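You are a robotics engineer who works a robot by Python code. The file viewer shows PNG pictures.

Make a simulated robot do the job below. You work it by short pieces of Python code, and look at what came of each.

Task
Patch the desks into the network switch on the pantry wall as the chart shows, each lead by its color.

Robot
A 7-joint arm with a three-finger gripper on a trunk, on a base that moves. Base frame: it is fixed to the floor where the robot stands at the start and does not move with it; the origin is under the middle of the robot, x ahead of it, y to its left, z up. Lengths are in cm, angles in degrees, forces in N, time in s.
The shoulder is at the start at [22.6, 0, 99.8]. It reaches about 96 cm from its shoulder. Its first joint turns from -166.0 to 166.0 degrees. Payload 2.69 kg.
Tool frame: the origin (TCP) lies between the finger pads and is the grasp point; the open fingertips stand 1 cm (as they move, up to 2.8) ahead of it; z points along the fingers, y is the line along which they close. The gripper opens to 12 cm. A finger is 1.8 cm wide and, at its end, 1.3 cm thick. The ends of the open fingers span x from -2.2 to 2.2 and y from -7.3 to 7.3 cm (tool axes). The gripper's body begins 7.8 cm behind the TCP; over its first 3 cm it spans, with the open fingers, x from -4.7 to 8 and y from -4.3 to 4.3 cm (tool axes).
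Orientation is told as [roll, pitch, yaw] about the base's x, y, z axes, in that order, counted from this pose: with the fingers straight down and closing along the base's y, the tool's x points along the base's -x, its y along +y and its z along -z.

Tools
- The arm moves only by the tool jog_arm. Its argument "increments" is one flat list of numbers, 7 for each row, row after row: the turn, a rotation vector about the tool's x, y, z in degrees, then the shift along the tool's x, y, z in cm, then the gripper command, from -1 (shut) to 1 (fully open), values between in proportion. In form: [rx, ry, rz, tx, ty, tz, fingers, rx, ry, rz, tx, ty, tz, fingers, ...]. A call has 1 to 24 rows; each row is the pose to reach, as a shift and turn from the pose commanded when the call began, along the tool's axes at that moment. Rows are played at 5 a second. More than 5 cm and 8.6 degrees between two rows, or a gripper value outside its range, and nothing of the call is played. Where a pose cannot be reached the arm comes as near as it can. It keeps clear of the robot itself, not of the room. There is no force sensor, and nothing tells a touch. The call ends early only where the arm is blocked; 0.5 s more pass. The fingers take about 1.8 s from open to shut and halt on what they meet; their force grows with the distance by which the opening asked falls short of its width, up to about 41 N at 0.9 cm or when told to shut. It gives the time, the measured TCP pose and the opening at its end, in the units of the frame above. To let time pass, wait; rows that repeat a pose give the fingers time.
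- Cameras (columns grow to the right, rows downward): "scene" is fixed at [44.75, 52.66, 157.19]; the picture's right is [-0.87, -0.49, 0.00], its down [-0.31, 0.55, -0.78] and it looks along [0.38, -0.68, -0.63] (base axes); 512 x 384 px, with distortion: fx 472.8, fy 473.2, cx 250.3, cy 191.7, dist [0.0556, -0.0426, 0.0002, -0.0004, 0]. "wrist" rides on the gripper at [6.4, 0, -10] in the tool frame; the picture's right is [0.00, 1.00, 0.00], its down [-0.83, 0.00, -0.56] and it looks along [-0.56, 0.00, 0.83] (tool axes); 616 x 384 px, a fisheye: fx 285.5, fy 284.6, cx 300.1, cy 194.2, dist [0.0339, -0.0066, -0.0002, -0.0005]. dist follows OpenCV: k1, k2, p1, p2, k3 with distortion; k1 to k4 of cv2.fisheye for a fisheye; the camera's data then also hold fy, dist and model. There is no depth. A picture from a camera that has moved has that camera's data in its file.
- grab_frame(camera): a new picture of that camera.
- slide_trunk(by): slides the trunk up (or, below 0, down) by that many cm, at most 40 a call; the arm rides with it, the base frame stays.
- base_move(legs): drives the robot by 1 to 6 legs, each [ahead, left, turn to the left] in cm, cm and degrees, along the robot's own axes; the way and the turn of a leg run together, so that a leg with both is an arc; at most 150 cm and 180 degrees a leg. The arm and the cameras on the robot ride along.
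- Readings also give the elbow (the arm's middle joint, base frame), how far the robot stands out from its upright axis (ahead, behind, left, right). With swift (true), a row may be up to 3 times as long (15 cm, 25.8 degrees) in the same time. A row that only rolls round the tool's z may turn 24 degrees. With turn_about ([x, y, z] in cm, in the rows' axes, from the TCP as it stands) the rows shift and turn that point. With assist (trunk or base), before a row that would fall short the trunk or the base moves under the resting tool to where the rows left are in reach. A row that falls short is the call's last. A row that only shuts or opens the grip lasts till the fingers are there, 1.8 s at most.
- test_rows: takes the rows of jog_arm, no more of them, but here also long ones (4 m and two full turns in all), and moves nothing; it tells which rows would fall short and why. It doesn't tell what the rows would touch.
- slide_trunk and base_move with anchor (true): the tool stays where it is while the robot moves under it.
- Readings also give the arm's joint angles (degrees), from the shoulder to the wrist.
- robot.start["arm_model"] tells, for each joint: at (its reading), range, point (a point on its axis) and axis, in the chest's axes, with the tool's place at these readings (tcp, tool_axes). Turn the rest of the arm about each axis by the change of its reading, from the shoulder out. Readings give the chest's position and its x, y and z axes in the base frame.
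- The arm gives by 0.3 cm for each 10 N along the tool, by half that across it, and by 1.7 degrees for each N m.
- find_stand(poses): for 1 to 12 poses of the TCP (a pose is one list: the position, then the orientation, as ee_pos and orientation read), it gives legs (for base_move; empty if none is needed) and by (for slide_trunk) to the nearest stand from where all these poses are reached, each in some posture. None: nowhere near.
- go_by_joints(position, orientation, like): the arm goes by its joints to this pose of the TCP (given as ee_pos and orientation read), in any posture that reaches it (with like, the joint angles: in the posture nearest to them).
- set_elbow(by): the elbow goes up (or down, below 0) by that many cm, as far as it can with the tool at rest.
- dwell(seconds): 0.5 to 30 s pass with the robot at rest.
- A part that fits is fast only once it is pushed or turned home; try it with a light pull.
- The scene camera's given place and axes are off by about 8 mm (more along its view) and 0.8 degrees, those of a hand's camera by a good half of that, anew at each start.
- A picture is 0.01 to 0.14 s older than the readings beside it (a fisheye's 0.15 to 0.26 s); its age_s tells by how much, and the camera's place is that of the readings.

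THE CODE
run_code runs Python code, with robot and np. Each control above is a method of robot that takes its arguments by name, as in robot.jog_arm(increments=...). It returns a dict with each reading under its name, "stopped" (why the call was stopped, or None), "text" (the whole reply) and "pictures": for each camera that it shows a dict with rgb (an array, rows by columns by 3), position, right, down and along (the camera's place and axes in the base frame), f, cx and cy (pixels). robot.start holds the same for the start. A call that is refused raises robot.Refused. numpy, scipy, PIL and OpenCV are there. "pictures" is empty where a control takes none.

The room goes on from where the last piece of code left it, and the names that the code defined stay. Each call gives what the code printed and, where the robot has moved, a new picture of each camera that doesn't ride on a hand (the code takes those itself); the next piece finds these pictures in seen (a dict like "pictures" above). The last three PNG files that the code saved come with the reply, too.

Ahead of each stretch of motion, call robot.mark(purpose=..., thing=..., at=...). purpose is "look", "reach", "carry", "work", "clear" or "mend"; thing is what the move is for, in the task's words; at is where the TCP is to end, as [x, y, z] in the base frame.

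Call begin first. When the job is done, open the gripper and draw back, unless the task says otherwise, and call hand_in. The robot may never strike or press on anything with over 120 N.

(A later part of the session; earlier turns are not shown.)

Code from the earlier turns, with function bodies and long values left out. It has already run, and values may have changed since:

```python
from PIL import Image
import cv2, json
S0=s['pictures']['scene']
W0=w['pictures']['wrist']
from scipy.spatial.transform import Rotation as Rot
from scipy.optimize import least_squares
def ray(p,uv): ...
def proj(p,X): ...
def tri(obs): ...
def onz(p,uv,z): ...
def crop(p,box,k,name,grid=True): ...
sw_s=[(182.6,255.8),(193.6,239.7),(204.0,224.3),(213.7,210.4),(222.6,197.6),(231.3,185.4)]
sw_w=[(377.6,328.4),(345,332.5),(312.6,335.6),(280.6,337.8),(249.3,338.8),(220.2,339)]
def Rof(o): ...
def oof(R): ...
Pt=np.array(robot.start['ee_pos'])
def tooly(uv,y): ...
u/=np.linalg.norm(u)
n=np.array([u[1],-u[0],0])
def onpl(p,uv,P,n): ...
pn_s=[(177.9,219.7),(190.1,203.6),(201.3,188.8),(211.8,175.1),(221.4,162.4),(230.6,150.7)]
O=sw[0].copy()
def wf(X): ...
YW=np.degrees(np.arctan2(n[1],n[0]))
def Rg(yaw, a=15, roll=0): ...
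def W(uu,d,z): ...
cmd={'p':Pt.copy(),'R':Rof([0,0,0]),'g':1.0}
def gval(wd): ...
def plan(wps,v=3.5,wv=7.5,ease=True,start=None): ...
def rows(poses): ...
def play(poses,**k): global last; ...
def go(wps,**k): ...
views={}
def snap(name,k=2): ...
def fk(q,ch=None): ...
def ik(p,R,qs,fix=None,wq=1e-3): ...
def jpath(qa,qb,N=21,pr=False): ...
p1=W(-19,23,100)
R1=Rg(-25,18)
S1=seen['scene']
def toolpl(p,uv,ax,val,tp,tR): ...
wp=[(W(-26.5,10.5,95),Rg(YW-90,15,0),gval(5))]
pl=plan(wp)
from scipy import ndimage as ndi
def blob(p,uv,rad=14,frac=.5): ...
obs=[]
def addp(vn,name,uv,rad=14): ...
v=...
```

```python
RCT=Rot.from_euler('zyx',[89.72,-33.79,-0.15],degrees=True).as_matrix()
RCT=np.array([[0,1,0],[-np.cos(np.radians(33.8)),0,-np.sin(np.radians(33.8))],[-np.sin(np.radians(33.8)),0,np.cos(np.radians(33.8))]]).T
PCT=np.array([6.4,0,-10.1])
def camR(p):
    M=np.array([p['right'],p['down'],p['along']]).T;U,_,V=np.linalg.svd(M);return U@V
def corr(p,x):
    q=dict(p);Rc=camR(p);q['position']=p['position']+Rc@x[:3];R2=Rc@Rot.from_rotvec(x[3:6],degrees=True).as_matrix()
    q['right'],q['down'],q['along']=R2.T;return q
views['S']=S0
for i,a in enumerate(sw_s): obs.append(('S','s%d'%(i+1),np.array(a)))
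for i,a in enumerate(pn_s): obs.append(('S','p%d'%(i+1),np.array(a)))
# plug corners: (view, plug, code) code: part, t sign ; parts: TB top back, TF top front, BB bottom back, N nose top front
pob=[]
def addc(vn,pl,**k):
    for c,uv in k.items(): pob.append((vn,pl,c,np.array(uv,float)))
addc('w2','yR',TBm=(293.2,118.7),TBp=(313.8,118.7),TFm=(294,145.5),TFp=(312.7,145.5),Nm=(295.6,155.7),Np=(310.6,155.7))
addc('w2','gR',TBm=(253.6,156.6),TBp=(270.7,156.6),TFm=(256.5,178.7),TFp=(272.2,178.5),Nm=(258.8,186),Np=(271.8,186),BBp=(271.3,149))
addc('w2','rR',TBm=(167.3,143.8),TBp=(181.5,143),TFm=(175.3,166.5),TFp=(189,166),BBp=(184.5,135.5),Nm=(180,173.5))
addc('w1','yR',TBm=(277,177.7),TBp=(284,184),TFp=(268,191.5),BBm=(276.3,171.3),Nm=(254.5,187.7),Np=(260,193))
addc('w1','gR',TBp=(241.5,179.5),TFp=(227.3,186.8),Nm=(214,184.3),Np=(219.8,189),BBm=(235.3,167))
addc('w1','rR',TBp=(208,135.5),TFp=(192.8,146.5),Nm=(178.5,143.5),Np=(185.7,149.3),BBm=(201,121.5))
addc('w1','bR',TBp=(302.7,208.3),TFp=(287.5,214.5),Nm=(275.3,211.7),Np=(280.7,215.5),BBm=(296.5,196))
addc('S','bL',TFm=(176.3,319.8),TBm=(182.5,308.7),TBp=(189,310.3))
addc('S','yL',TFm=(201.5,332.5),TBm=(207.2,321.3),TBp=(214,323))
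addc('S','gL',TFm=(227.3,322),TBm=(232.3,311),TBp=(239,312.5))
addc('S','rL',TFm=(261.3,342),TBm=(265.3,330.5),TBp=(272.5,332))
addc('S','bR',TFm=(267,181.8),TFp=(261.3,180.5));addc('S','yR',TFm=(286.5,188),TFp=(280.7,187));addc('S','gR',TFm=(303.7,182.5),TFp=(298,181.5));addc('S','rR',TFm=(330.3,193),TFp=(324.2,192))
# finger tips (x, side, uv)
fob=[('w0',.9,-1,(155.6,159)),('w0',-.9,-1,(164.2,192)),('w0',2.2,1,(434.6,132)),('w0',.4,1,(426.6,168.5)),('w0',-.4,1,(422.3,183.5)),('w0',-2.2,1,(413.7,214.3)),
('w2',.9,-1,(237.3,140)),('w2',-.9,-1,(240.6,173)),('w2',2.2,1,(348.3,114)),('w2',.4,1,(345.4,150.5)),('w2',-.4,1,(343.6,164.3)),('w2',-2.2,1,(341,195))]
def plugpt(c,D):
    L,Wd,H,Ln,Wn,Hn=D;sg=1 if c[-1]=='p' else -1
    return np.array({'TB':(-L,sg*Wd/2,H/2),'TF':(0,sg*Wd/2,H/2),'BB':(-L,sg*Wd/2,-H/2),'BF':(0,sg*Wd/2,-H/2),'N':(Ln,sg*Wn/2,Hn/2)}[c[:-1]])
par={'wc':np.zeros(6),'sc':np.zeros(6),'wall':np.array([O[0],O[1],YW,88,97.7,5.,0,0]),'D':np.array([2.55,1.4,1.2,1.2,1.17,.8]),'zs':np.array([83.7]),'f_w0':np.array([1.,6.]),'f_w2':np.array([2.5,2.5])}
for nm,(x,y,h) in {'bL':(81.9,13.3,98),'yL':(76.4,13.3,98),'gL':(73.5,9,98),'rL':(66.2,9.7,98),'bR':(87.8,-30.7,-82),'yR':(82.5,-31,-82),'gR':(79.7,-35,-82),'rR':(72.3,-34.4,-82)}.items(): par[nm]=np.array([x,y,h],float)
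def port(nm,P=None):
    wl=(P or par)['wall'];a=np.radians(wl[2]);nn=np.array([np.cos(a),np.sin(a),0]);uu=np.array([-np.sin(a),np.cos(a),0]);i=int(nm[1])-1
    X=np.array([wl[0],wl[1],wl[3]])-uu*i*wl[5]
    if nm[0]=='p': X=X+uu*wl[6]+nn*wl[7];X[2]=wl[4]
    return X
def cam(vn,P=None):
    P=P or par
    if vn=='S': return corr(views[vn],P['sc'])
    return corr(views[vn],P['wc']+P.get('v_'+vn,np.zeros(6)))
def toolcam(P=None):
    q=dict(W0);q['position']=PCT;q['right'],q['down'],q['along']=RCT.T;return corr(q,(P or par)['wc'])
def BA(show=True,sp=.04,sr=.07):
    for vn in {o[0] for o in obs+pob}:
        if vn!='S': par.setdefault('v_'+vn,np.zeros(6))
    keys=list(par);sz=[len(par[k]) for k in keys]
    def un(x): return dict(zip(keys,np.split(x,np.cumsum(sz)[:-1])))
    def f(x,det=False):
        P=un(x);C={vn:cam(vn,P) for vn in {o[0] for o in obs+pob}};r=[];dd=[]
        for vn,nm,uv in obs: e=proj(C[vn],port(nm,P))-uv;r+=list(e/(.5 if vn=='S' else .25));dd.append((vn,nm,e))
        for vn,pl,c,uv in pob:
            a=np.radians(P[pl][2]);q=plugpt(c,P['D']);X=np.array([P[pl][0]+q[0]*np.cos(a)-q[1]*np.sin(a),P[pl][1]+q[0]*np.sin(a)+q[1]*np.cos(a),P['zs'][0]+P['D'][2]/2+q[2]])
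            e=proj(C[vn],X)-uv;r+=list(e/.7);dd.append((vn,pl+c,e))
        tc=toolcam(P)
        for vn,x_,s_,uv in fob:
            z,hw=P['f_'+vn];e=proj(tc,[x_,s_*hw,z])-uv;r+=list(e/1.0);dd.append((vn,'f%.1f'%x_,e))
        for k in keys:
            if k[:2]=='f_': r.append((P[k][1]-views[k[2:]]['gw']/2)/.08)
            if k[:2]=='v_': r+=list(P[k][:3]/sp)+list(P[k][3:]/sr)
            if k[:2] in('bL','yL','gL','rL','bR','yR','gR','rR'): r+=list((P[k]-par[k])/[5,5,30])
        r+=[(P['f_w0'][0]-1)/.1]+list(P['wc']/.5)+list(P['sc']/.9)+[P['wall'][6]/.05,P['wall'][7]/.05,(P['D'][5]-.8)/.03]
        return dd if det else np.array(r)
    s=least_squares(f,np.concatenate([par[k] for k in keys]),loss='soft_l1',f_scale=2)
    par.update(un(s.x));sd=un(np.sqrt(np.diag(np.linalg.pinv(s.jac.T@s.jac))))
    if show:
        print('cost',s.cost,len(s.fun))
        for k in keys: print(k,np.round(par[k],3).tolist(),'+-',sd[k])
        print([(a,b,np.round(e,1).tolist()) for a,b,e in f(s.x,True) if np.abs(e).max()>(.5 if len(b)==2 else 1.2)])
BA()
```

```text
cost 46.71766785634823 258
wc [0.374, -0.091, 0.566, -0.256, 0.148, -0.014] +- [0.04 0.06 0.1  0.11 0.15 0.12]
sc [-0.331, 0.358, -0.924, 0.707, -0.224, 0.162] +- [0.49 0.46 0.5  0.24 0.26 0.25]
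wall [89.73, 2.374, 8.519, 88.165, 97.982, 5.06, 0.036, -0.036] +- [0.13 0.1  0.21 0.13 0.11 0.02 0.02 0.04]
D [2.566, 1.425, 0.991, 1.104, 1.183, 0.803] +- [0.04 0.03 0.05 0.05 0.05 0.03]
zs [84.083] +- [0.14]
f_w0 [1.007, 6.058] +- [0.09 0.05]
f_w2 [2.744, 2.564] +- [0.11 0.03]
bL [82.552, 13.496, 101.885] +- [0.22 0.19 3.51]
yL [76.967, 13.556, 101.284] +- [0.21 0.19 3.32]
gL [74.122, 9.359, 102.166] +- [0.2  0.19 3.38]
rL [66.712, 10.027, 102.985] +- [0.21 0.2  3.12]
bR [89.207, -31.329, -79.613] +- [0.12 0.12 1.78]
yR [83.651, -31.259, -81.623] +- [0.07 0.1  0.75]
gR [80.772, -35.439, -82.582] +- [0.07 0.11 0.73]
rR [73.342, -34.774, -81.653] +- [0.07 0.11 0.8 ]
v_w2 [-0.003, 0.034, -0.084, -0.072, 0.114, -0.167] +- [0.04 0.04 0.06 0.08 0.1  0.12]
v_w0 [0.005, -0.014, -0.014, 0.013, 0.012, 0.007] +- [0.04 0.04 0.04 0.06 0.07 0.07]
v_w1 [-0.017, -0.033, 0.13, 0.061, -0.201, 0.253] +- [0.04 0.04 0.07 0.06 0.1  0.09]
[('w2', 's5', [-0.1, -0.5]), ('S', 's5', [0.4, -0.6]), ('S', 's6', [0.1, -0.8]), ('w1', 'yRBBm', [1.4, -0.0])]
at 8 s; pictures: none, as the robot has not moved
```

```python
def toolof(p):
    R=camR(p)@RCT.T;return p['position']-R@PCT,R
cm={'w0':(Pt,Rof([0,0,0])),'w1':(p1,R1),'w2':(cmd['p'],cmd['R'])}
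for k in cm:
    v=views[k];P_,R_=toolof(v);c=cam(k);cc=corr(c,np.r_[-(Rot.from_rotvec(-par['wc'][3:],degrees=True).apply(par['wc'][:3])),-par['wc'][3:]]);P2,R2=toolof(cc)
    f=lambda P,R:(P-cm[k][0],Rot.from_matrix(R@cm[k][1].T).as_rotvec(degrees=True))
    print(k,'pic',*f(P_,R_),'read',*f(v['tp'],v['tR']),'BA',*f(P2,R2))
def setwall():
    global O,u,n,YW
    wl=par['wall'];YW=wl[2];a=np.radians(YW);n=np.array([np.cos(a),np.sin(a),0]);u=np.array([-np.sin(a),np.cos(a),0]);O=np.array([wl[0],wl[1],wl[3]])
setwall();SC=cam('S')
for a in [(154.8,229.5),(159.3,255.7),(161.6,267.8),(165,290.5),(242,120.5)]: print(wf(onpl(SC,a,O,n)))
ztop=onpl(SC,(154.8,229.5),O,n)[2];b=onz(SC,(114.5,218),ztop);print('back',wf(b),wf(onz(SC,(103,325),84.08)))
cb=onpl(SC,(161.5,126),b,n);print('cab back',wf(cb),'front',wf(onpl(SC,(197,134),cb,u)),wf(onz(SC,(197,134),cb[2])),wf(onz(SC,(250,76),cb[2])))
S1c=corr(S1,par['sc']);v=views['w1']
for uv,y in [((316.5,152.5),4.3),((324,133),4.3),((329,170),4.3),((320.5,138),2),((326,125),2),((292.5,190),7),((298,196),7),((300,199),7),((306,205),7)]: print(uv,toolpl(S1c,uv,1,y,v['tp'],v['tR']))
crop(seen['scene'],(230,55,330,200),7,'a.png')
```

```text
w0 pic [-0.01  0.06  0.03] [ 0.02 -0.06  0.25] read [0. 0. 0.] [ 0.  -0.1  0. ] BA [-0.03  0.07  0.03] [ 0.04 -0.05  0.25]
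w1 pic [-0.07 -0.11  0.03] [-0.06 -0.05  0.45] read [ 0.01 -0.03  0.04] [ 0.09 -0.04  0.33] BA [-0.03 -0.19 -0.08] [ 0.04 -0.03  0.14]
w2 pic [ 0.02  0.14 -0.07] [0.05 0.12 0.03] read [ 0.09  0.17 -0.15] [-0.01  0.1  -0.26] BA [0.04 0.17 0.02] [-0.03  0.17  0.23]
[  7.5   -0.   101.97]
[ 7.52 -0.   95.58]
[ 7.46  0.   92.35]
[ 7.62 -0.   86.17]
[-32.75  -0.   101.75]
back [  7.39  -8.15 101.97] [17.24 -7.76 84.08]
cab back [-11.31  -8.15 110.34] front [-11.31  -0.51 110.19] [-11.1   -0.39 110.34] [-38.5   -0.16 110.34]
(316.5, 152.5) [-2.35  4.3  -8.59]
(324, 133) [ -2.55   4.3  -13.6 ]
(329, 170) [ 1.66  4.3  -7.92]
(320.5, 138) [-4.35  2.   -9.47]
(326, 125) [ -4.38   2.   -12.9 ]
(292.5, 190) [-2.2   7.    1.22]
(298, 196) [-0.44  7.    1.08]
(300, 199) [0.26 7.   1.2 ]
(306, 205) [2.08 7.   0.93]
at 8 s; pictures: a.png
```

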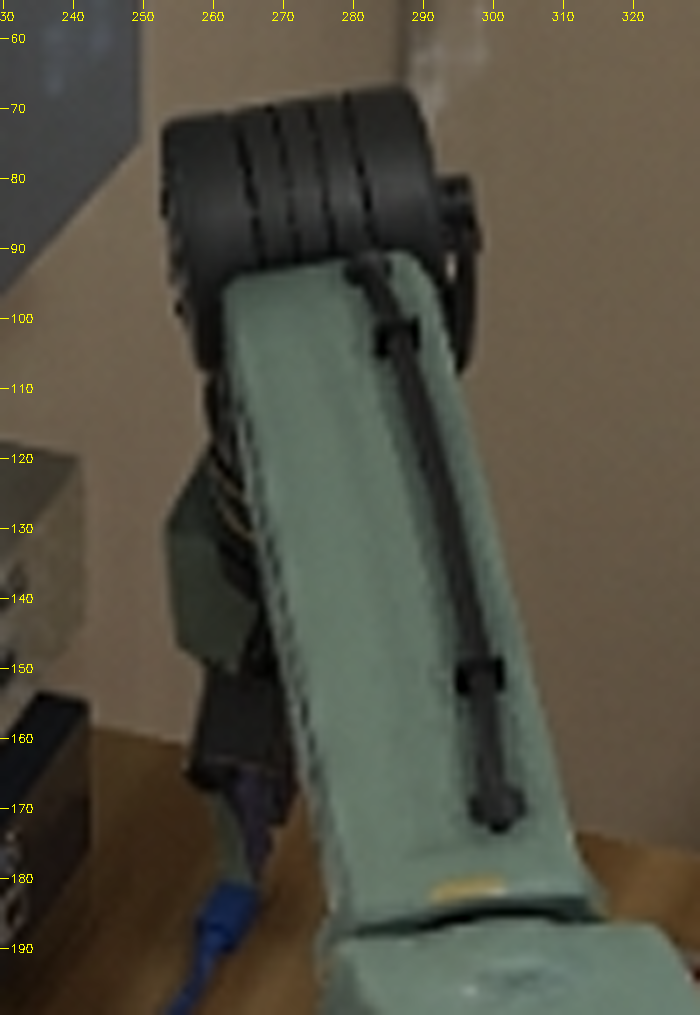

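```python
ZT=2.8
def grasp_pose(pl,a=12,roll=0,s0=2.6,c=0.05,up=0,zs=None):
    x,y,h=pl;R=Rg(h,a,roll);hd=np.array([np.cos(np.radians(h)),np.sin(np.radians(h)),0])
    tip=np.array([x,y,0])-s0*hd;tip[2]=(par['zs'][0] if zs is None else zs)+2.2*np.sin(np.radians(a))+c+up
    return tip-R[:,2]*ZT,R
p,R=grasp_pose(par['bR'],12,3,up=2.5);print(p,wf(p))
pl=plan([(p,R,gval(3.2))],v=2.5);print(len(pl),robot.test_rows(increments=rows(pl))['text'])
play(pl);snap('w3');crop(views['w3'],(240,70,380,220),7,'a.png')
```

```text
[ 88.49 -28.23  89.83] [-30.08   5.76  89.83]
6 every row is in reach
t 9.7 pos [88.45, -28.19, 89.76] err [-0.04  0.04 -0.07] [-0.13  0.04 -0.16] w 3.23 J [-2.2, 98.1, 81.1, 44.8, -94.4, -90.6, 36.5] stop None
at 10 s; pictures: scene, w3.png, a.png
```

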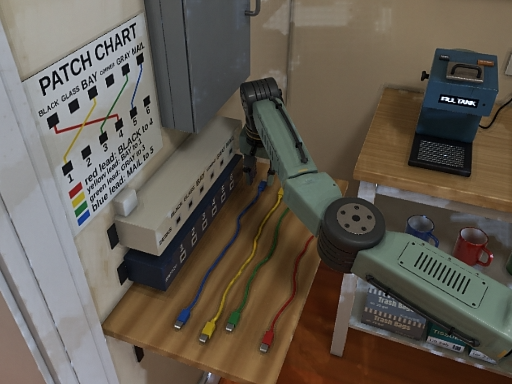

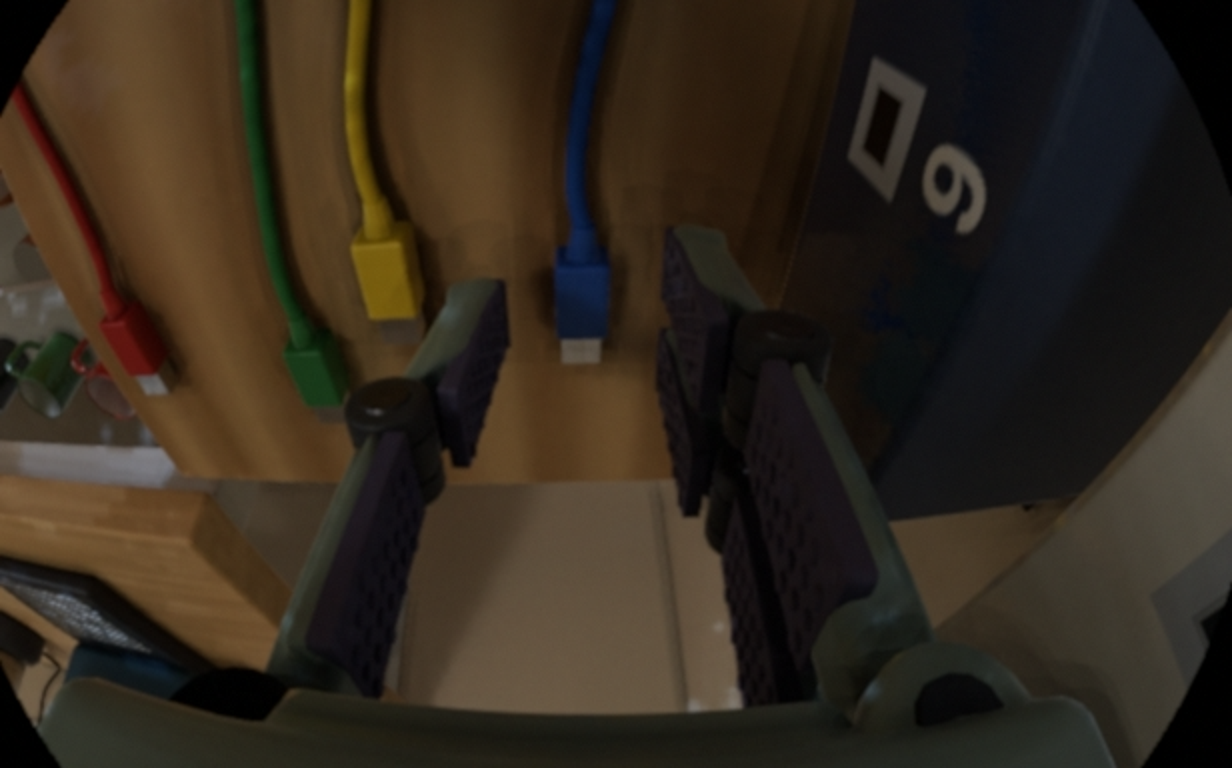

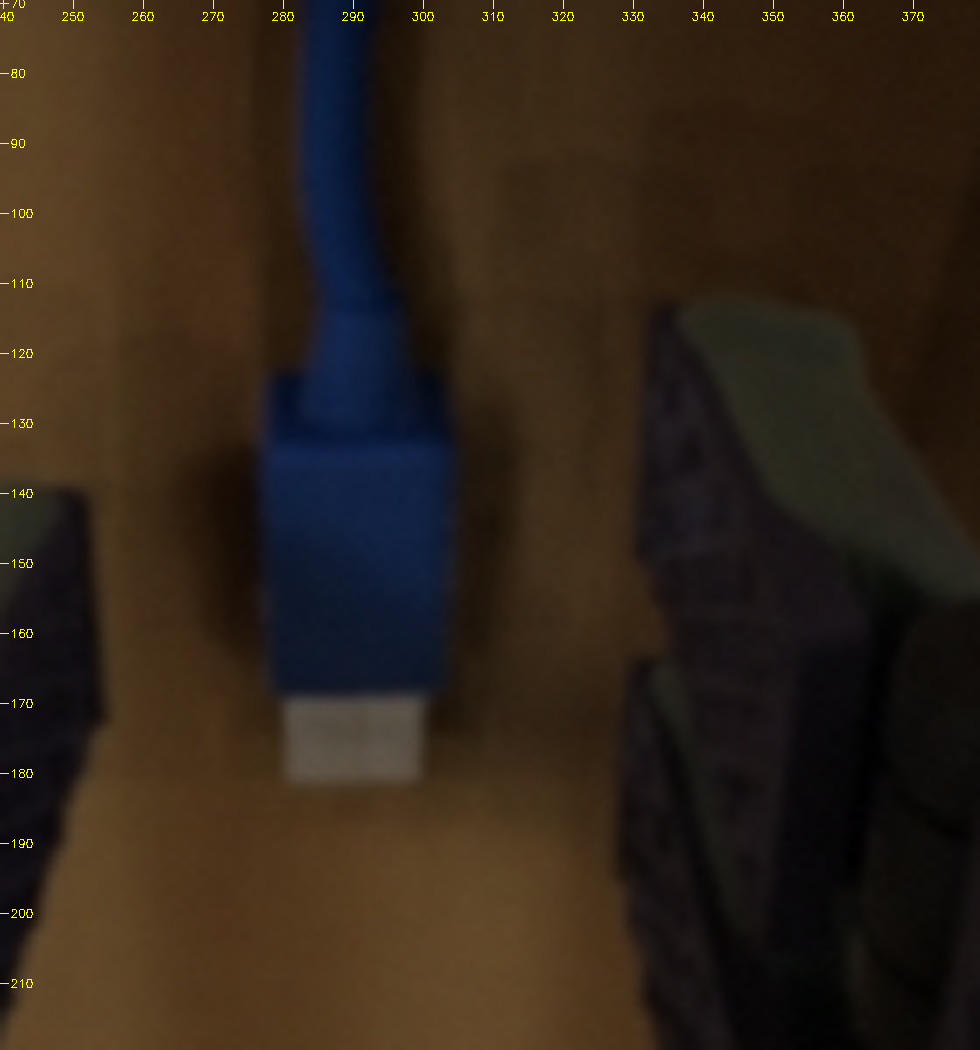

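```python
def enh(p,g=1.8):
    return np.clip((p['rgb']/255.)**.8*255*g,0,255).astype(np.uint8)
crop(enh(views['w3']),(130,95,230,220),9,'a.png');crop(enh(views['w3']),(35,135,105,210),12,'b.png');crop(enh(views['w3']),(245,100,345,205),10,'c.png')
addp('w3','s6',(441,64),32)
```

```text
w3 s6 [440.18  63.09] [1.5  1.06]
at 10 s; pictures: a.png, b.png, c.png
```

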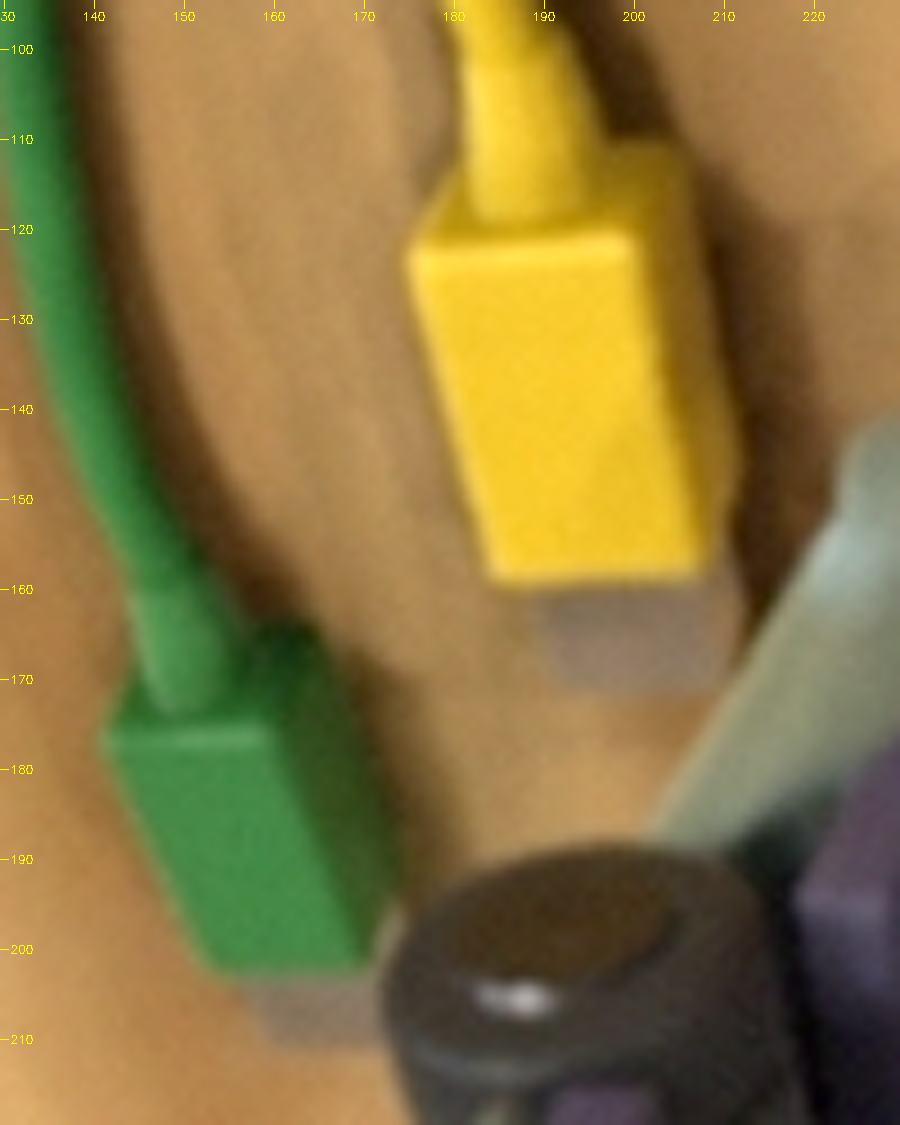

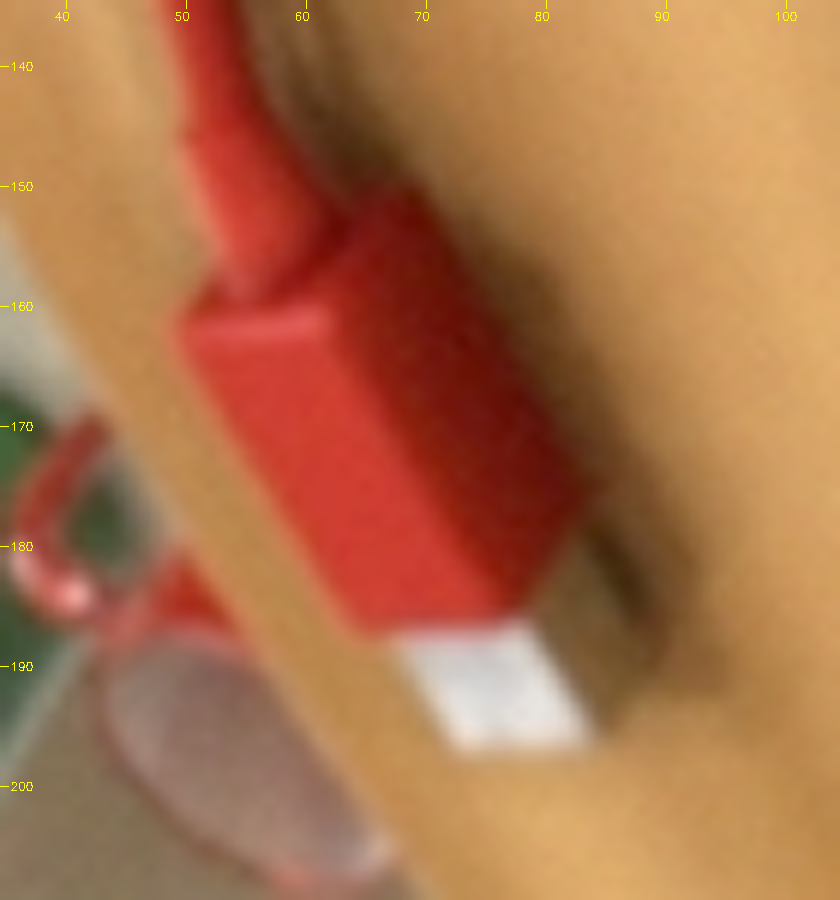

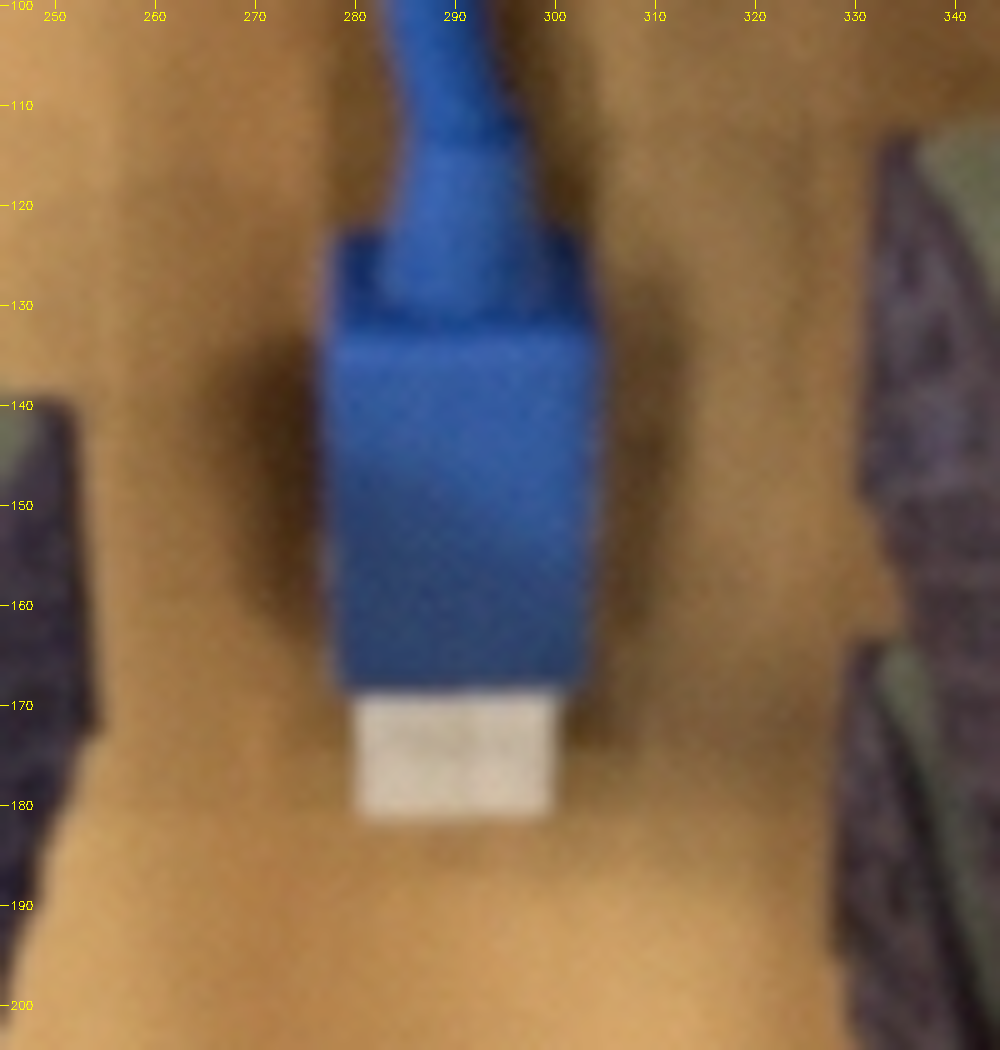

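```python
addc('w3','bR',TBm=(276.5,132.7),TBp=(304.7,132.5),TFm=(278.2,168.7),TFp=(302.7,168.5),Nm=(280.4,181.3),Np=(299.8,181.2),BBm=(278,122.7),BBp=(302.8,122.5))
addc('w3','yR',TBm=(174.7,121.7),TBp=(200.3,120.3),TFm=(184.2,159.8),TFp=(207.8,159.3),BBp=(206,110),Nm=(191.5,171.5),Np=(209,171.5))
addc('w3','gR',TBm=(140.7,176),TBp=(159.7,175.5),TFm=(152.7,202.7),TFp=(170,202.5),BBp=(164.7,163.5),Nm=(160,210.5))
addc('w3','rR',TBm=(48.8,161.7),TBp=(62,160.5),TFm=(64.5,188),TFp=(77.5,186.7),BBp=(69.5,149.5),BFp=(84.3,175.8),Nm=(72.6,197.3),Np=(84.3,196.8))
fob+=[('w3',.9,-1,(252,139.6)),('w3',-.9,-1,(254.7,173)),('w3',2.2,1,(332.6,113)),('w3',.4,1,(330.3,149.5)),('w3',-.4,1,(329.3,163.6)),('w3',-2.2,1,(327.5,195))]
par['f_w3']=np.array([2.8,1.6])
BA();setwall()
def rectify(c,X0,half=1.6,res=.02):
    g=np.arange(-half,half+1e-9,res);uu,zz=np.meshgrid(g,g)
    X=X0+uu.reshape(-1,1)*u+zz.reshape(-1,1)*np.array([0,0,1.]);m=proj(c,X).astype(np.float32)
    return cv2.remap(c['rgb'].astype(np.float32),m[:,0].reshape(uu.shape),m[:,1].reshape(uu.shape),cv2.INTER_CUBIC),g
ims=[]
for vn,nm in [('w0','s4'),('w1','s5'),('w1','p6'),('w2','s6'),('w2','p6'),('w3','s6')]:
    im,g=rectify(cam(vn),port(nm));im=np.clip(im*2,0,255).astype(np.uint8)[::-1,::-1]
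    im=cv2.resize(im,None,fx=2,fy=2);cv2.rectangle(im,(161-65,161-45),(161+65,161+45),(255,0,0),1);ims.append(im)
Image.fromarray(np.vstack([np.hstack(ims[:3]),np.hstack(ims[3:])])).save('a.png')
```

```text
cost 75.99999427713628 337
wc [0.388, -0.02, 0.612, 0.032, 0.106, -0.141] +- [0.03 0.06 0.1  0.1  0.12 0.1 ]
sc [-0.038, 0.403, -0.253, 0.676, -0.29, -0.123] +- [0.47 0.45 0.45 0.24 0.24 0.24]
wall [89.384, 2.297, 8.675, 88.161, 97.907, 5.017, 0.033, -0.014] +- [0.11 0.09 0.18 0.12 0.11 0.01 0.02 0.03]
D [2.534, 1.419, 1.086, 1.123, 1.171, 0.806] +- [0.02 0.02 0.03 0.03 0.03 0.03]
zs [84.046] +- [0.12]
f_w0 [0.996, 6.036] +- [0.09 0.04]
f_w2 [2.734, 2.557] +- [0.11 0.03]
bL [82.174, 13.311, 102.253] +- [0.2  0.17 3.52]
yL [76.641, 13.339, 101.65] +- [0.2  0.18 3.32]
gL [73.84, 9.155, 102.546] +- [0.19 0.17 3.39]
rL [66.491, 9.775, 103.38] +- [0.2  0.19 3.12]
bR [89.013, -31.181, -81.014] +- [0.06 0.07 0.51]
yR [83.481, -31.11, -81.841] +- [0.05 0.07 0.48]
gR [80.67, -35.303, -81.77] +- [0.05 0.07 0.56]
rR [73.281, -34.739, -80.922] +- [0.05 0.07 0.62]
v_w2 [-0.067, -0.013, -0.075, -0.03, 0.076, -0.738] +- [0.04 0.03 0.04 0.06 0.07 0.12]
v_w0 [0.005, 0.0, -0.014, -0.015, 0.017, 0.012] +- [0.04 0.04 0.04 0.06 0.06 0.06]
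v_w1 [-0.013, -0.044, 0.089, 0.073, -0.144, 0.11] +- [0.04 0.04 0.06 0.07 0.08 0.07]
f_w3 [2.762, 1.84] +- [0.11 0.02]
v_w3 [0.056, 0.052, 0.007, -0.012, 0.002, 0.043] +- [0.04 0.04 0.04 0.07 0.07 0.07]
[('w2', 's5', [-0.2, -0.9]), ('S', 's5', [0.4, -0.5]), ('S', 's6', [0.1, -0.7]), ('w1', 'yRBBm', [1.6, -0.5])]
at 10 s; pictures: a.png
```

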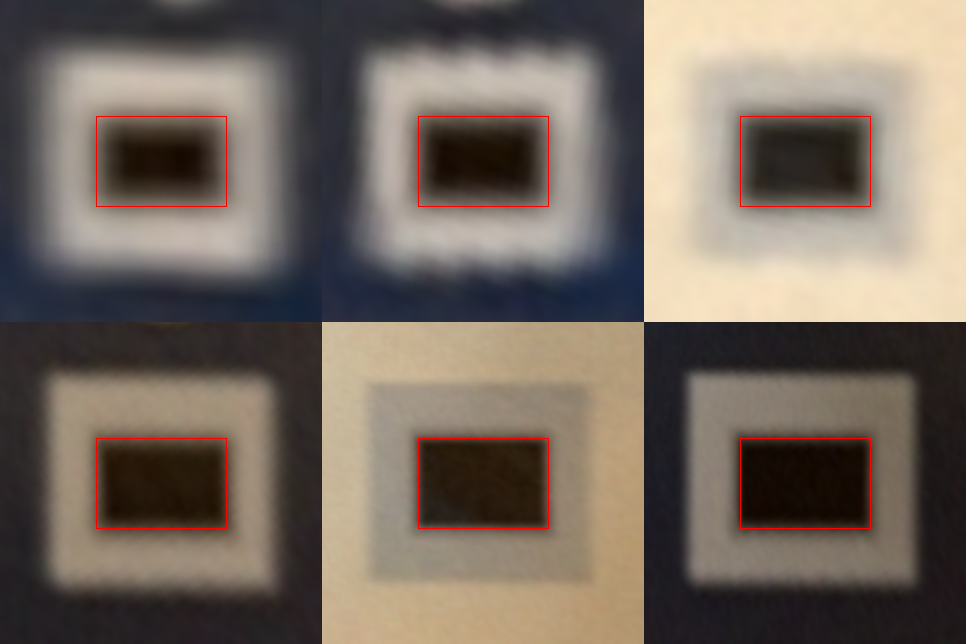

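```python
import time
_snap=snap
def snap(name,k=2):
    time.sleep(.45);return _snap(name,k)
v4=snap('w4',0);print(v4['age_s'],v4['position'],views['w3']['position'],v4['along'],views['w3']['along'])
a=cv2.cvtColor(views['w3']['rgb'],cv2.COLOR_RGB2GRAY);b=cv2.cvtColor(v4['rgb'],cv2.COLOR_RGB2GRAY)
pts=np.array([o[3] for o in pob if o[0]=='w3']+[obs[-1][2]],np.float32)
p2,st,_=cv2.calcOpticalFlowPyrLK(a,b,pts.reshape(-1,1,2),None,winSize=(21,21),maxLevel=2);print((p2[:,0]-pts).T)
crop(enh(v4),(245,100,345,205),10,'c.png')
```

```text
0.192 [ 86.39 -20.05  98.22] [ 86.39 -20.05  98.22] [ 0.16 -0.7  -0.69] [ 0.16 -0.7  -0.69]
[[ 0.23 -0.62 -0.16  0.27 -0.53  0.44  0.44 -0.49 -0.56  0.69 -0.21  0.24 -0.45  4.08  0.64  1.62  0.73  2.82  0.48 -0.51 -1.    0.93  0.86 -0.74 -0.02 -0.61
  -1.41 -0.22  0.23 -0.04]
 [ 0.78  0.07 -0.53 -0.5   0.09 -0.56  0.97  0.36 -0.37 -0.41  0.68 -0.03 -0.35 -2.42 -1.5   0.14 -0.1  -6.35 -1.19  0.52 -5.69  0.32 -0.16 -0.57 -0.41  0.62
  -1.19 -0.27 -0.4   0.04]]
at 10 s; pictures: c.png
```

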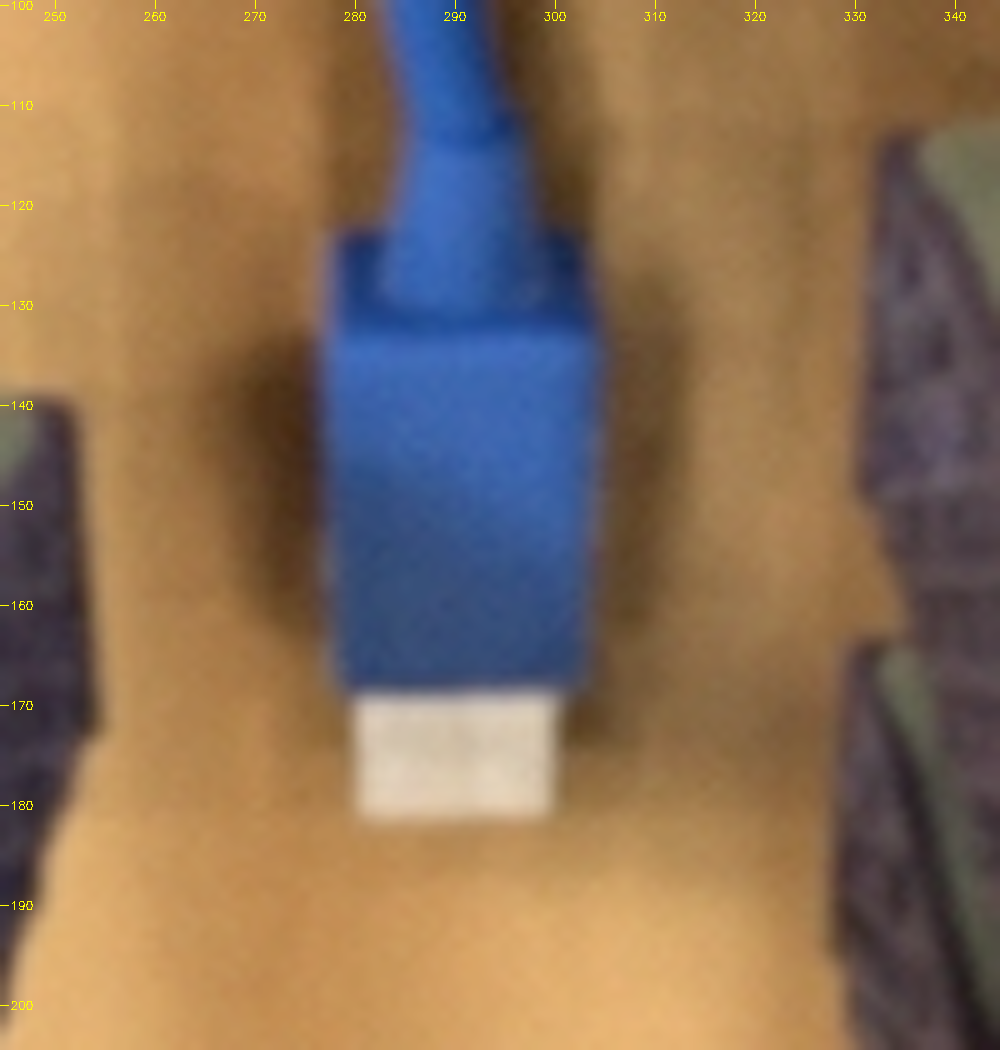

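```python
import copy
par_bak=copy.deepcopy(par)
def resid():
    out={}
    for vn,nm,uv in obs: out.setdefault(vn,[]).append((nm,np.round(proj(cam(vn),port(nm))-uv,1).tolist()))
    for vn,pl,c,uv in pob:
        a=np.radians(par[pl][2]);q=plugpt(c,par['D']);X=np.array([par[pl][0]+q[0]*np.cos(a)-q[1]*np.sin(a),par[pl][1]+q[0]*np.sin(a)+q[1]*np.cos(a),par['zs'][0]+par['D'][2]/2+q[2]])
        out.setdefault(vn,[]).append((pl+c,np.round(proj(cam(vn),X)-uv,1).tolist()))
    for k in out:
        if k!='S': print(k,out[k])
for k in par:
    if k[:2]=='v_': par[k]=np.zeros(6)
BA(sp=.05,sr=.15);resid()
for k in ('w0','w1','w2','w3'):
    v=views[k];P_,R_=toolof(v);print(k,'read-pic in cam axes',camR(v).T@(v['tp']+v['tR']@PCT-v['position']),camR(v).T@Rot.from_matrix(v['tR']@R_.T).as_rotvec(degrees=True))
```

```text
cost 57.16130398077287 337
wc [0.375, -0.026, 0.661, 0.053, 0.158, -0.163] +- [0.04 0.06 0.11 0.13 0.15 0.12]
sc [-0.105, 0.342, -0.314, 0.634, -0.259, -0.135] +- [0.48 0.45 0.46 0.24 0.25 0.25]
wall [89.436, 2.278, 8.611, 88.087, 97.853, 5.019, 0.025, -0.006] +- [0.12 0.1  0.2  0.13 0.12 0.02 0.02 0.03]
D [2.538, 1.421, 1.089, 1.125, 1.172, 0.805] +- [0.02 0.02 0.03 0.03 0.03 0.03]
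zs [83.969] +- [0.13]
f_w0 [1.011, 6.02] +- [0.1  0.04]
f_w2 [2.744, 2.55] +- [0.11 0.03]
bL [82.217, 13.307, 102.238] +- [0.21 0.18 3.52]
yL [76.677, 13.334, 101.633] +- [0.2  0.19 3.33]
gL [73.871, 9.144, 102.529] +- [0.2  0.18 3.39]
rL [66.512, 9.763, 103.361] +- [0.21 0.2  3.13]
bR [89.042, -31.237, -80.971] +- [0.07 0.09 0.53]
yR [83.502, -31.168, -81.764] +- [0.06 0.08 0.49]
gR [80.694, -35.369, -81.683] +- [0.07 0.09 0.57]
rR [73.298, -34.809, -80.889] +- [0.07 0.08 0.63]
v_w2 [-0.099, -0.006, -0.064, -0.03, 0.185, -0.781] +- [0.06 0.04 0.04 0.11 0.14 0.15]
v_w0 [-0.005, -0.005, -0.017, -0.018, -0.019, 0.075] +- [0.05 0.05 0.05 0.11 0.12 0.11]
v_w1 [0.016, -0.031, 0.073, 0.119, -0.275, 0.157] +- [0.05 0.05 0.06 0.11 0.12 0.1 ]
f_w3 [2.771, 1.835] +- [0.11 0.02]
v_w3 [0.06, 0.045, 0.021, -0.042, 0.033, 0.056] +- [0.05 0.05 0.04 0.13 0.13 0.12]
[('w2', 's5', [-0.1, -0.5]), ('S', 's5', [0.4, -0.5]), ('S', 's6', [0.1, -0.6]), ('w1', 'yRBBm', [1.6, -0.5]), ('w3', 'yRBBp', [-1.2, 0.4])]
w0 [('s1', [0.1, 0.0]), ('s2', [0.0, 0.0]), ('s3', [0.0, -0.0]), ('s4', [-0.0, 0.0]), ('s5', [-0.1, -0.0]), ('s6', [-0.1, -0.0])]
w1 [('s6', [-0.1, -0.1]), ('s5', [-0.1, -0.1]), ('s1', [-0.2, 0.1]), ('p6', [0.0, -0.0]), ('p5', [0.1, 0.0]), ('p1', [-0.1, 0.0]), ('yRTBm', [0.4, -0.1]), ('yRTBp', [0.4, 0.2]), ('yRTFp', [-0.3, -0.1]), ('yRBBm', [1.6, -0.5]), ('yRNm', [-0.3, 0.4]), ('yRNp', [0.2, 0.0]), ('gRTBp', [0.8, 0.4]), ('gRTFp', [0.0, 0.5]), ('gRNm', [-0.0, -0.3]), ('gRNp', [0.8, 0.1]), ('gRBBm', [0.4, -0.5]), ('rRTBp', [0.0, 0.1]), ('rRTFp', [-0.2, -0.2]), ('rRNm', [-0.6, -0.5]), ('rRNp', [0.1, -0.0]), ('rRBBm', [-0.2, -1.0]), ('bRTBp', [0.1, 0.3]), ('bRTFp', [-0.2, -0.1]), ('bRNm', [-0.1, -0.0]), ('bRNp', [-0.4, 0.2]), ('bRBBm', [0.4, 0.7])]
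w2 [('s5', [-0.1, -0.5]), ('s6', [0.2, 0.1]), ('p6', [-0.1, 0.0]), ('yRTBm', [0.4, 0.3]), ('yRTBp', [-0.7, 0.5]), ('yRTFm', [-0.1, 0.3]), ('yRTFp', [-0.7, 0.5]), ('yRNm', [0.0, -0.3]), ('yRNp', [-0.6, -0.2]), ('gRTBm', [-0.6, 0.6]), ('gRTBp', [-0.6, 0.6]), ('gRTFm', [-0.2, -0.1]), ('gRTFp', [-0.0, 0.2]), ('gRNm', [0.3, 0.1]), ('gRNp', [-0.0, 0.2]), ('gRBBp', [-0.1, -0.3]), ('rRTBm', [-0.7, 0.2]), ('rRTBp', [0.2, 0.3]), ('rRTFm', [0.2, -0.5]), ('rRTFp', [0.9, -0.4]), ('rRBBp', [1.1, -0.3]), ('rRNm', [0.9, 0.3])]
w3 [('s6', [0.0, 0.1]), ('bRTBm', [0.8, 0.2]), ('bRTBp', [-0.6, 0.2]), ('bRTFm', [0.1, 0.3]), ('bRTFp', [-0.3, 0.2]), ('bRNm', [0.3, -0.1]), ('bRNp', [-0.1, -0.3]), ('bRBBm', [-0.5, -0.4]), ('bRBBp', [0.1, -0.4]), ('yRTBm', [0.4, 0.3]), ('yRTBp', [0.1, 0.3]), ('yRTFm', [0.6, -0.8]), ('yRTFp', [0.2, -1.0]), ('yRBBp', [-1.2, 0.4]), ('yRNm', [-0.2, 0.2]), ('yRNp', [0.6, -0.1]), ('gRTBm', [-0.3, -0.4]), ('gRTBp', [0.4, -0.5]), ('gRTFm', [-0.3, -0.1]), ('gRTFp', [0.8, 0.0]), ('gRBBp', [0.3, 0.3]), ('gRNm', [-0.6, 1.1]), ('rRTBm', [-0.5, -0.1]), ('rRTBp', [-0.1, -0.3]), ('rRTFm', [-0.2, -0.4]), ('rRTFp', [0.2, 0.4]), ('rRBBp', [-0.1, 0.6]), ('rRBFp', [-0.3, 1.0]), ('rRNm', [0.5, -0.6]), ('rRNp', [-0.2, -0.3])]
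w0 read-pic in cam axes [-0.03 -0.02  0.03] [-0.04 -0.16  0.2 ]
w1 read-pic in cam axes [0.1  0.04 0.03] [ 0.07 -0.02  0.17]
w2 read-pic in cam axes [ 0.11 -0.09  0.04] [-0.06 -0.2   0.2 ]
w3 read-pic in cam axes [ 0.15  0.04 -0.04] [ 0.01 -0.13  0.23]
at 10 s; pictures: none, as the robot has not moved
```

```python
def cam(vn,P=None):
    P=P or par
    if vn=='S': return corr(views[vn],P['sc'])
    v=views[vn]
    if 'l_'+vn in P:
        tp,tR=toolof(v);Q=Rot.from_rotvec(tR[:,2]*P['l_'+vn][0],degrees=True).as_matrix();v=dict(v);v['position']=tp+Q@(v['position']-tp)
        for k in('right','down','along'): v[k]=Q@v[k]
    return corr(v,P['wc']+P.get('v_'+vn,np.zeros(6)))
par['l_w1']=np.zeros(1);par['l_w2']=np.zeros(1)
views['w2']['gw']=5.15;views['w3']['gw']=3.66
BA(sp=.05,sr=.1);setwall()
```

```text
cost 41.48833443663423 337
wc [0.385, -0.015, 0.624, 0.082, 0.134, -0.206] +- [0.03 0.06 0.1  0.11 0.13 0.11]
sc [0.068, 0.307, -0.241, 0.619, -0.349, -0.154] +- [0.48 0.45 0.45 0.24 0.25 0.25]
wall [89.369, 2.304, 8.664, 88.156, 97.912, 5.011, 0.017, -0.013] +- [0.12 0.09 0.19 0.13 0.11 0.01 0.02 0.03]
D [2.535, 1.419, 1.09, 1.124, 1.171, 0.804] +- [0.02 0.02 0.03 0.03 0.03 0.03]
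zs [83.996] +- [0.12]
f_w0 [1.007, 6.036] +- [0.09 0.04]
f_w2 [2.749, 2.561] +- [0.11 0.03]
bL [82.172, 13.277, 102.294] +- [0.2  0.18 3.52]
yL [76.635, 13.298, 101.691] +- [0.2  0.18 3.33]
gL [73.835, 9.109, 102.589] +- [0.19 0.18 3.39]
rL [66.48, 9.72, 103.423] +- [0.2  0.2  3.13]
bR [89.045, -31.176, -80.857] +- [0.07 0.08 0.52]
yR [83.512, -31.126, -81.613] +- [0.06 0.07 0.48]
gR [80.718, -35.331, -81.513] +- [0.06 0.08 0.56]
rR [73.321, -34.791, -80.771] +- [0.06 0.08 0.62]
v_w2 [-0.102, 0.014, -0.06, 0.007, -0.04, 0.01] +- [0.06 0.04 0.04 0.08 0.09 0.1 ]
v_w0 [-0.001, 0.006, -0.019, -0.041, 0.015, 0.049] +- [0.05 0.05 0.05 0.08 0.08 0.09]
v_w1 [0.011, -0.038, 0.065, 0.07, -0.068, -0.05] +- [0.04 0.04 0.05 0.08 0.09 0.1 ]
f_w3 [2.778, 1.848] +- [0.11 0.02]
v_w3 [0.061, 0.018, 0.025, -0.028, 0.083, -0.033] +- [0.05 0.04 0.04 0.09 0.1  0.09]
l_w1 [0.299] +- [0.16]
l_w2 [-1.002] +- [0.16]
[('S', 's5', [0.4, -0.5]), ('S', 's6', [0.2, -0.6]), ('w1', 'yRBBm', [1.5, -0.5]), ('w3', 'yRBBp', [-1.2, 0.5])]
at 10 s; pictures: none, as the robot has not moved
```

```python
def true_tool(c):
    tc=toolcam();R=camR(c)@camR(tc).T;return c['position']-R@tc['position'],R
def sync(c):
    P_,R_=true_tool(c);print('sync',P_-cmd['p'],Rot.from_matrix(R_@cmd['R'].T).as_rotvec(degrees=True));cmd.update(p=P_,R=R_)
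sync(cam('w3'))
p,R=grasp_pose(par['bR'],12,2,s0=2.6,c=0.03)
robot.mark(purpose='reach',thing='blue lead, right plug',at=p.tolist())
g=gval(3.0)
play([(p+[0,0,1.4],R,g),(p+[0,0,.45],R,g),(p,R,g),(p,R,-1)])
v=snap('g1');crop(enh(v),(235,85,355,215),8,'a.png')
```

```text
sync [-0.08 -0.01 -0.12] [-0.18  0.08  0.17]
t 11.4 pos [88.44, -28.0, 87.4] err [-0.01  0.05  0.18] [ 0.23 -0.22 -0.27] w 1.54 J [-2.4, 96.0, 81.1, 44.9, -93.6, -89.9, 38.2] stop None
at 11 s; pictures: scene, g1.png, a.png
```

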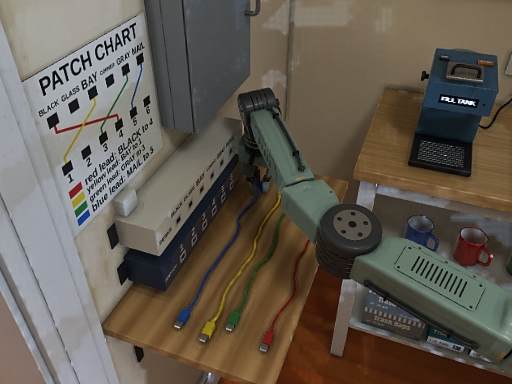

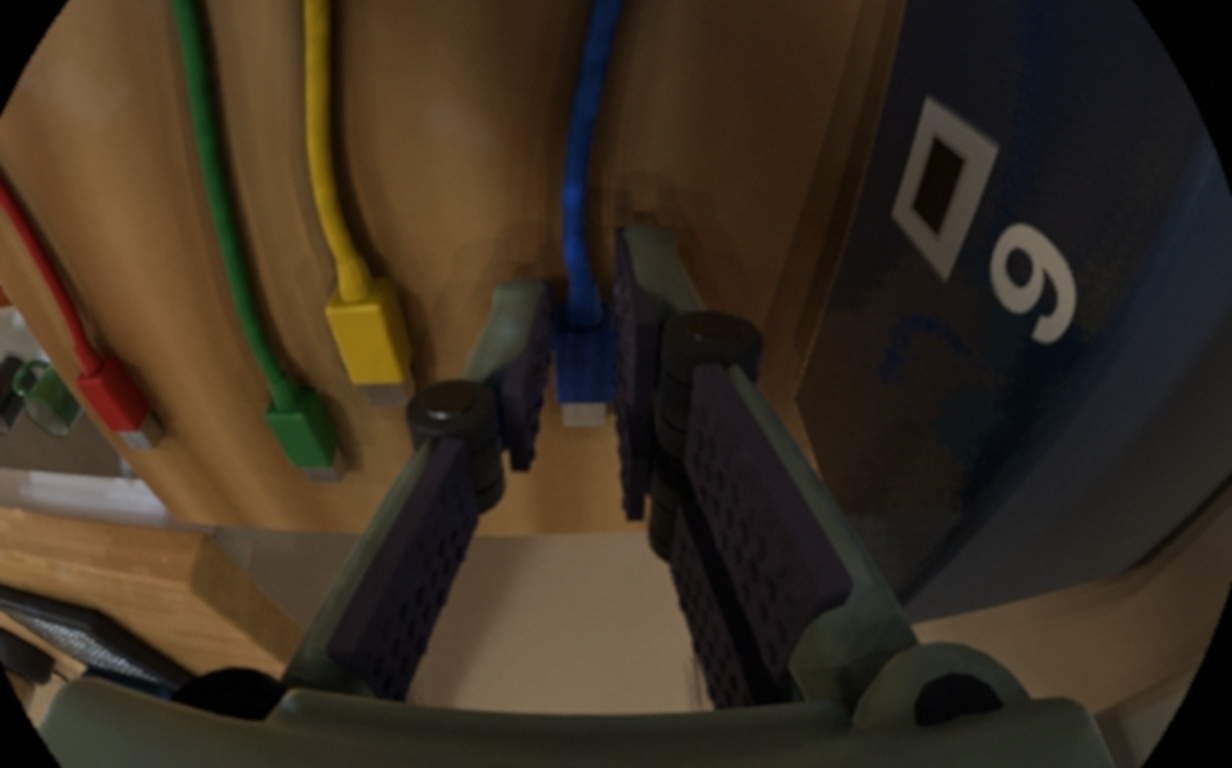

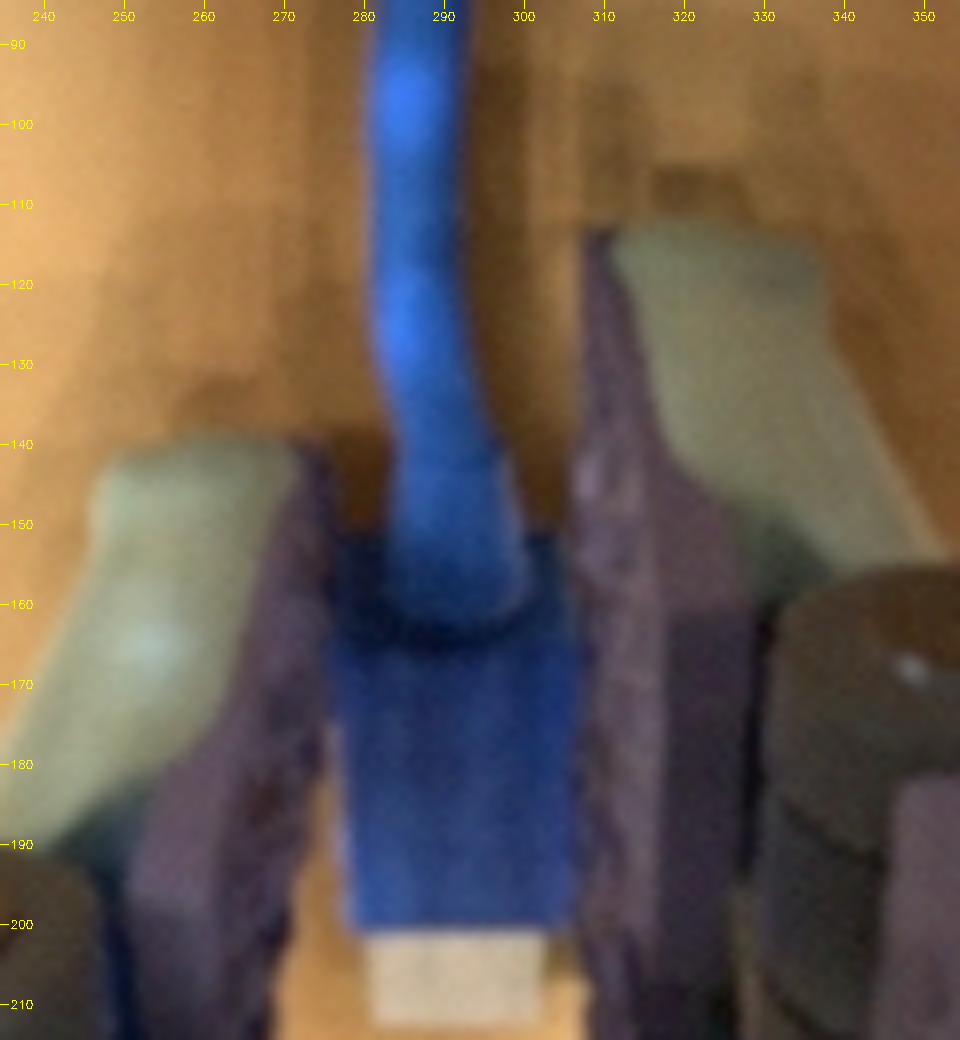

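```python
def inhand(corners,a=12,s0=2.6,pri=(.3,.1,.15,2,4,2),show=True):
    # plug frame in tool frame; nominal from grasp geometry
    Rn=Rg(0,a,0).T; tip=np.array([-s0,0,2.2*np.sin(np.radians(a))+.05-par['D'][2]/2]); pn=Rn@(-tip)+[0,0,ZT]
    tc=toolcam()
    def pose(x): return pn+Rn@x[:3],Rn@Rot.from_euler('xyz',x[3:],degrees=True).as_matrix()
    def f(x):
        p,R=pose(x);return np.r_[np.concatenate([(proj(tc,p+R@plugpt(c,par['D']))-uv)/.5 for c,uv in corners.items()]),x/np.array(pri)]
    s=least_squares(f,np.zeros(6))
    if show: print('inhand dev s,t,h,roll,pitch(+nose down),yaw',s.x,'+-',np.sqrt(np.diag(np.linalg.inv(s.jac.T@s.jac))),'res',s.fun[:-6]*.5)
    return pose(s.x)
cg1=dict(TFm=(278.2,200.7),TFp=(305.8,200.5),Nm=(281,212.6),Np=(302.5,212.5),BBm=(277,151.7),BBp=(304.5,151.3))
ph,Rh=inhand(cg1)
addp2=lambda vn,nm:None
tp,tR=true_tool(cam('g1'));print('plug world',tp+tR@ph,Rot.from_matrix(tR@Rh).as_euler('xyz',degrees=True),'expected',par['bR'],par['zs']+par['D'][2]/2,'tool',tp,cmd['p'])
crop(enh(v),(150,120,225,215),9,'a.png');crop(enh(v),(30,160,180,250),8,'b.png')
```

```text
inhand dev s,t,h,roll,pitch(+nose down),yaw [ 0.08 -0.04 -0.14 -1.18  1.08 -0.01] +- [0.09 0.01 0.09 1.26 1.19 0.57] res [ 0.22  0.56 -0.9   0.46  0.71 -0.1  -0.19 -0.23 -0.31 -0.35  0.53 -0.28]
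plug world [ 89.01 -31.36  84.47] [  0.98   1.17 -80.94] expected [ 89.05 -31.18 -80.86] [84.54] tool [ 88.44 -28.15  87.31] [ 88.45 -28.05  87.22]
at 11 s; pictures: a.png, b.png
```

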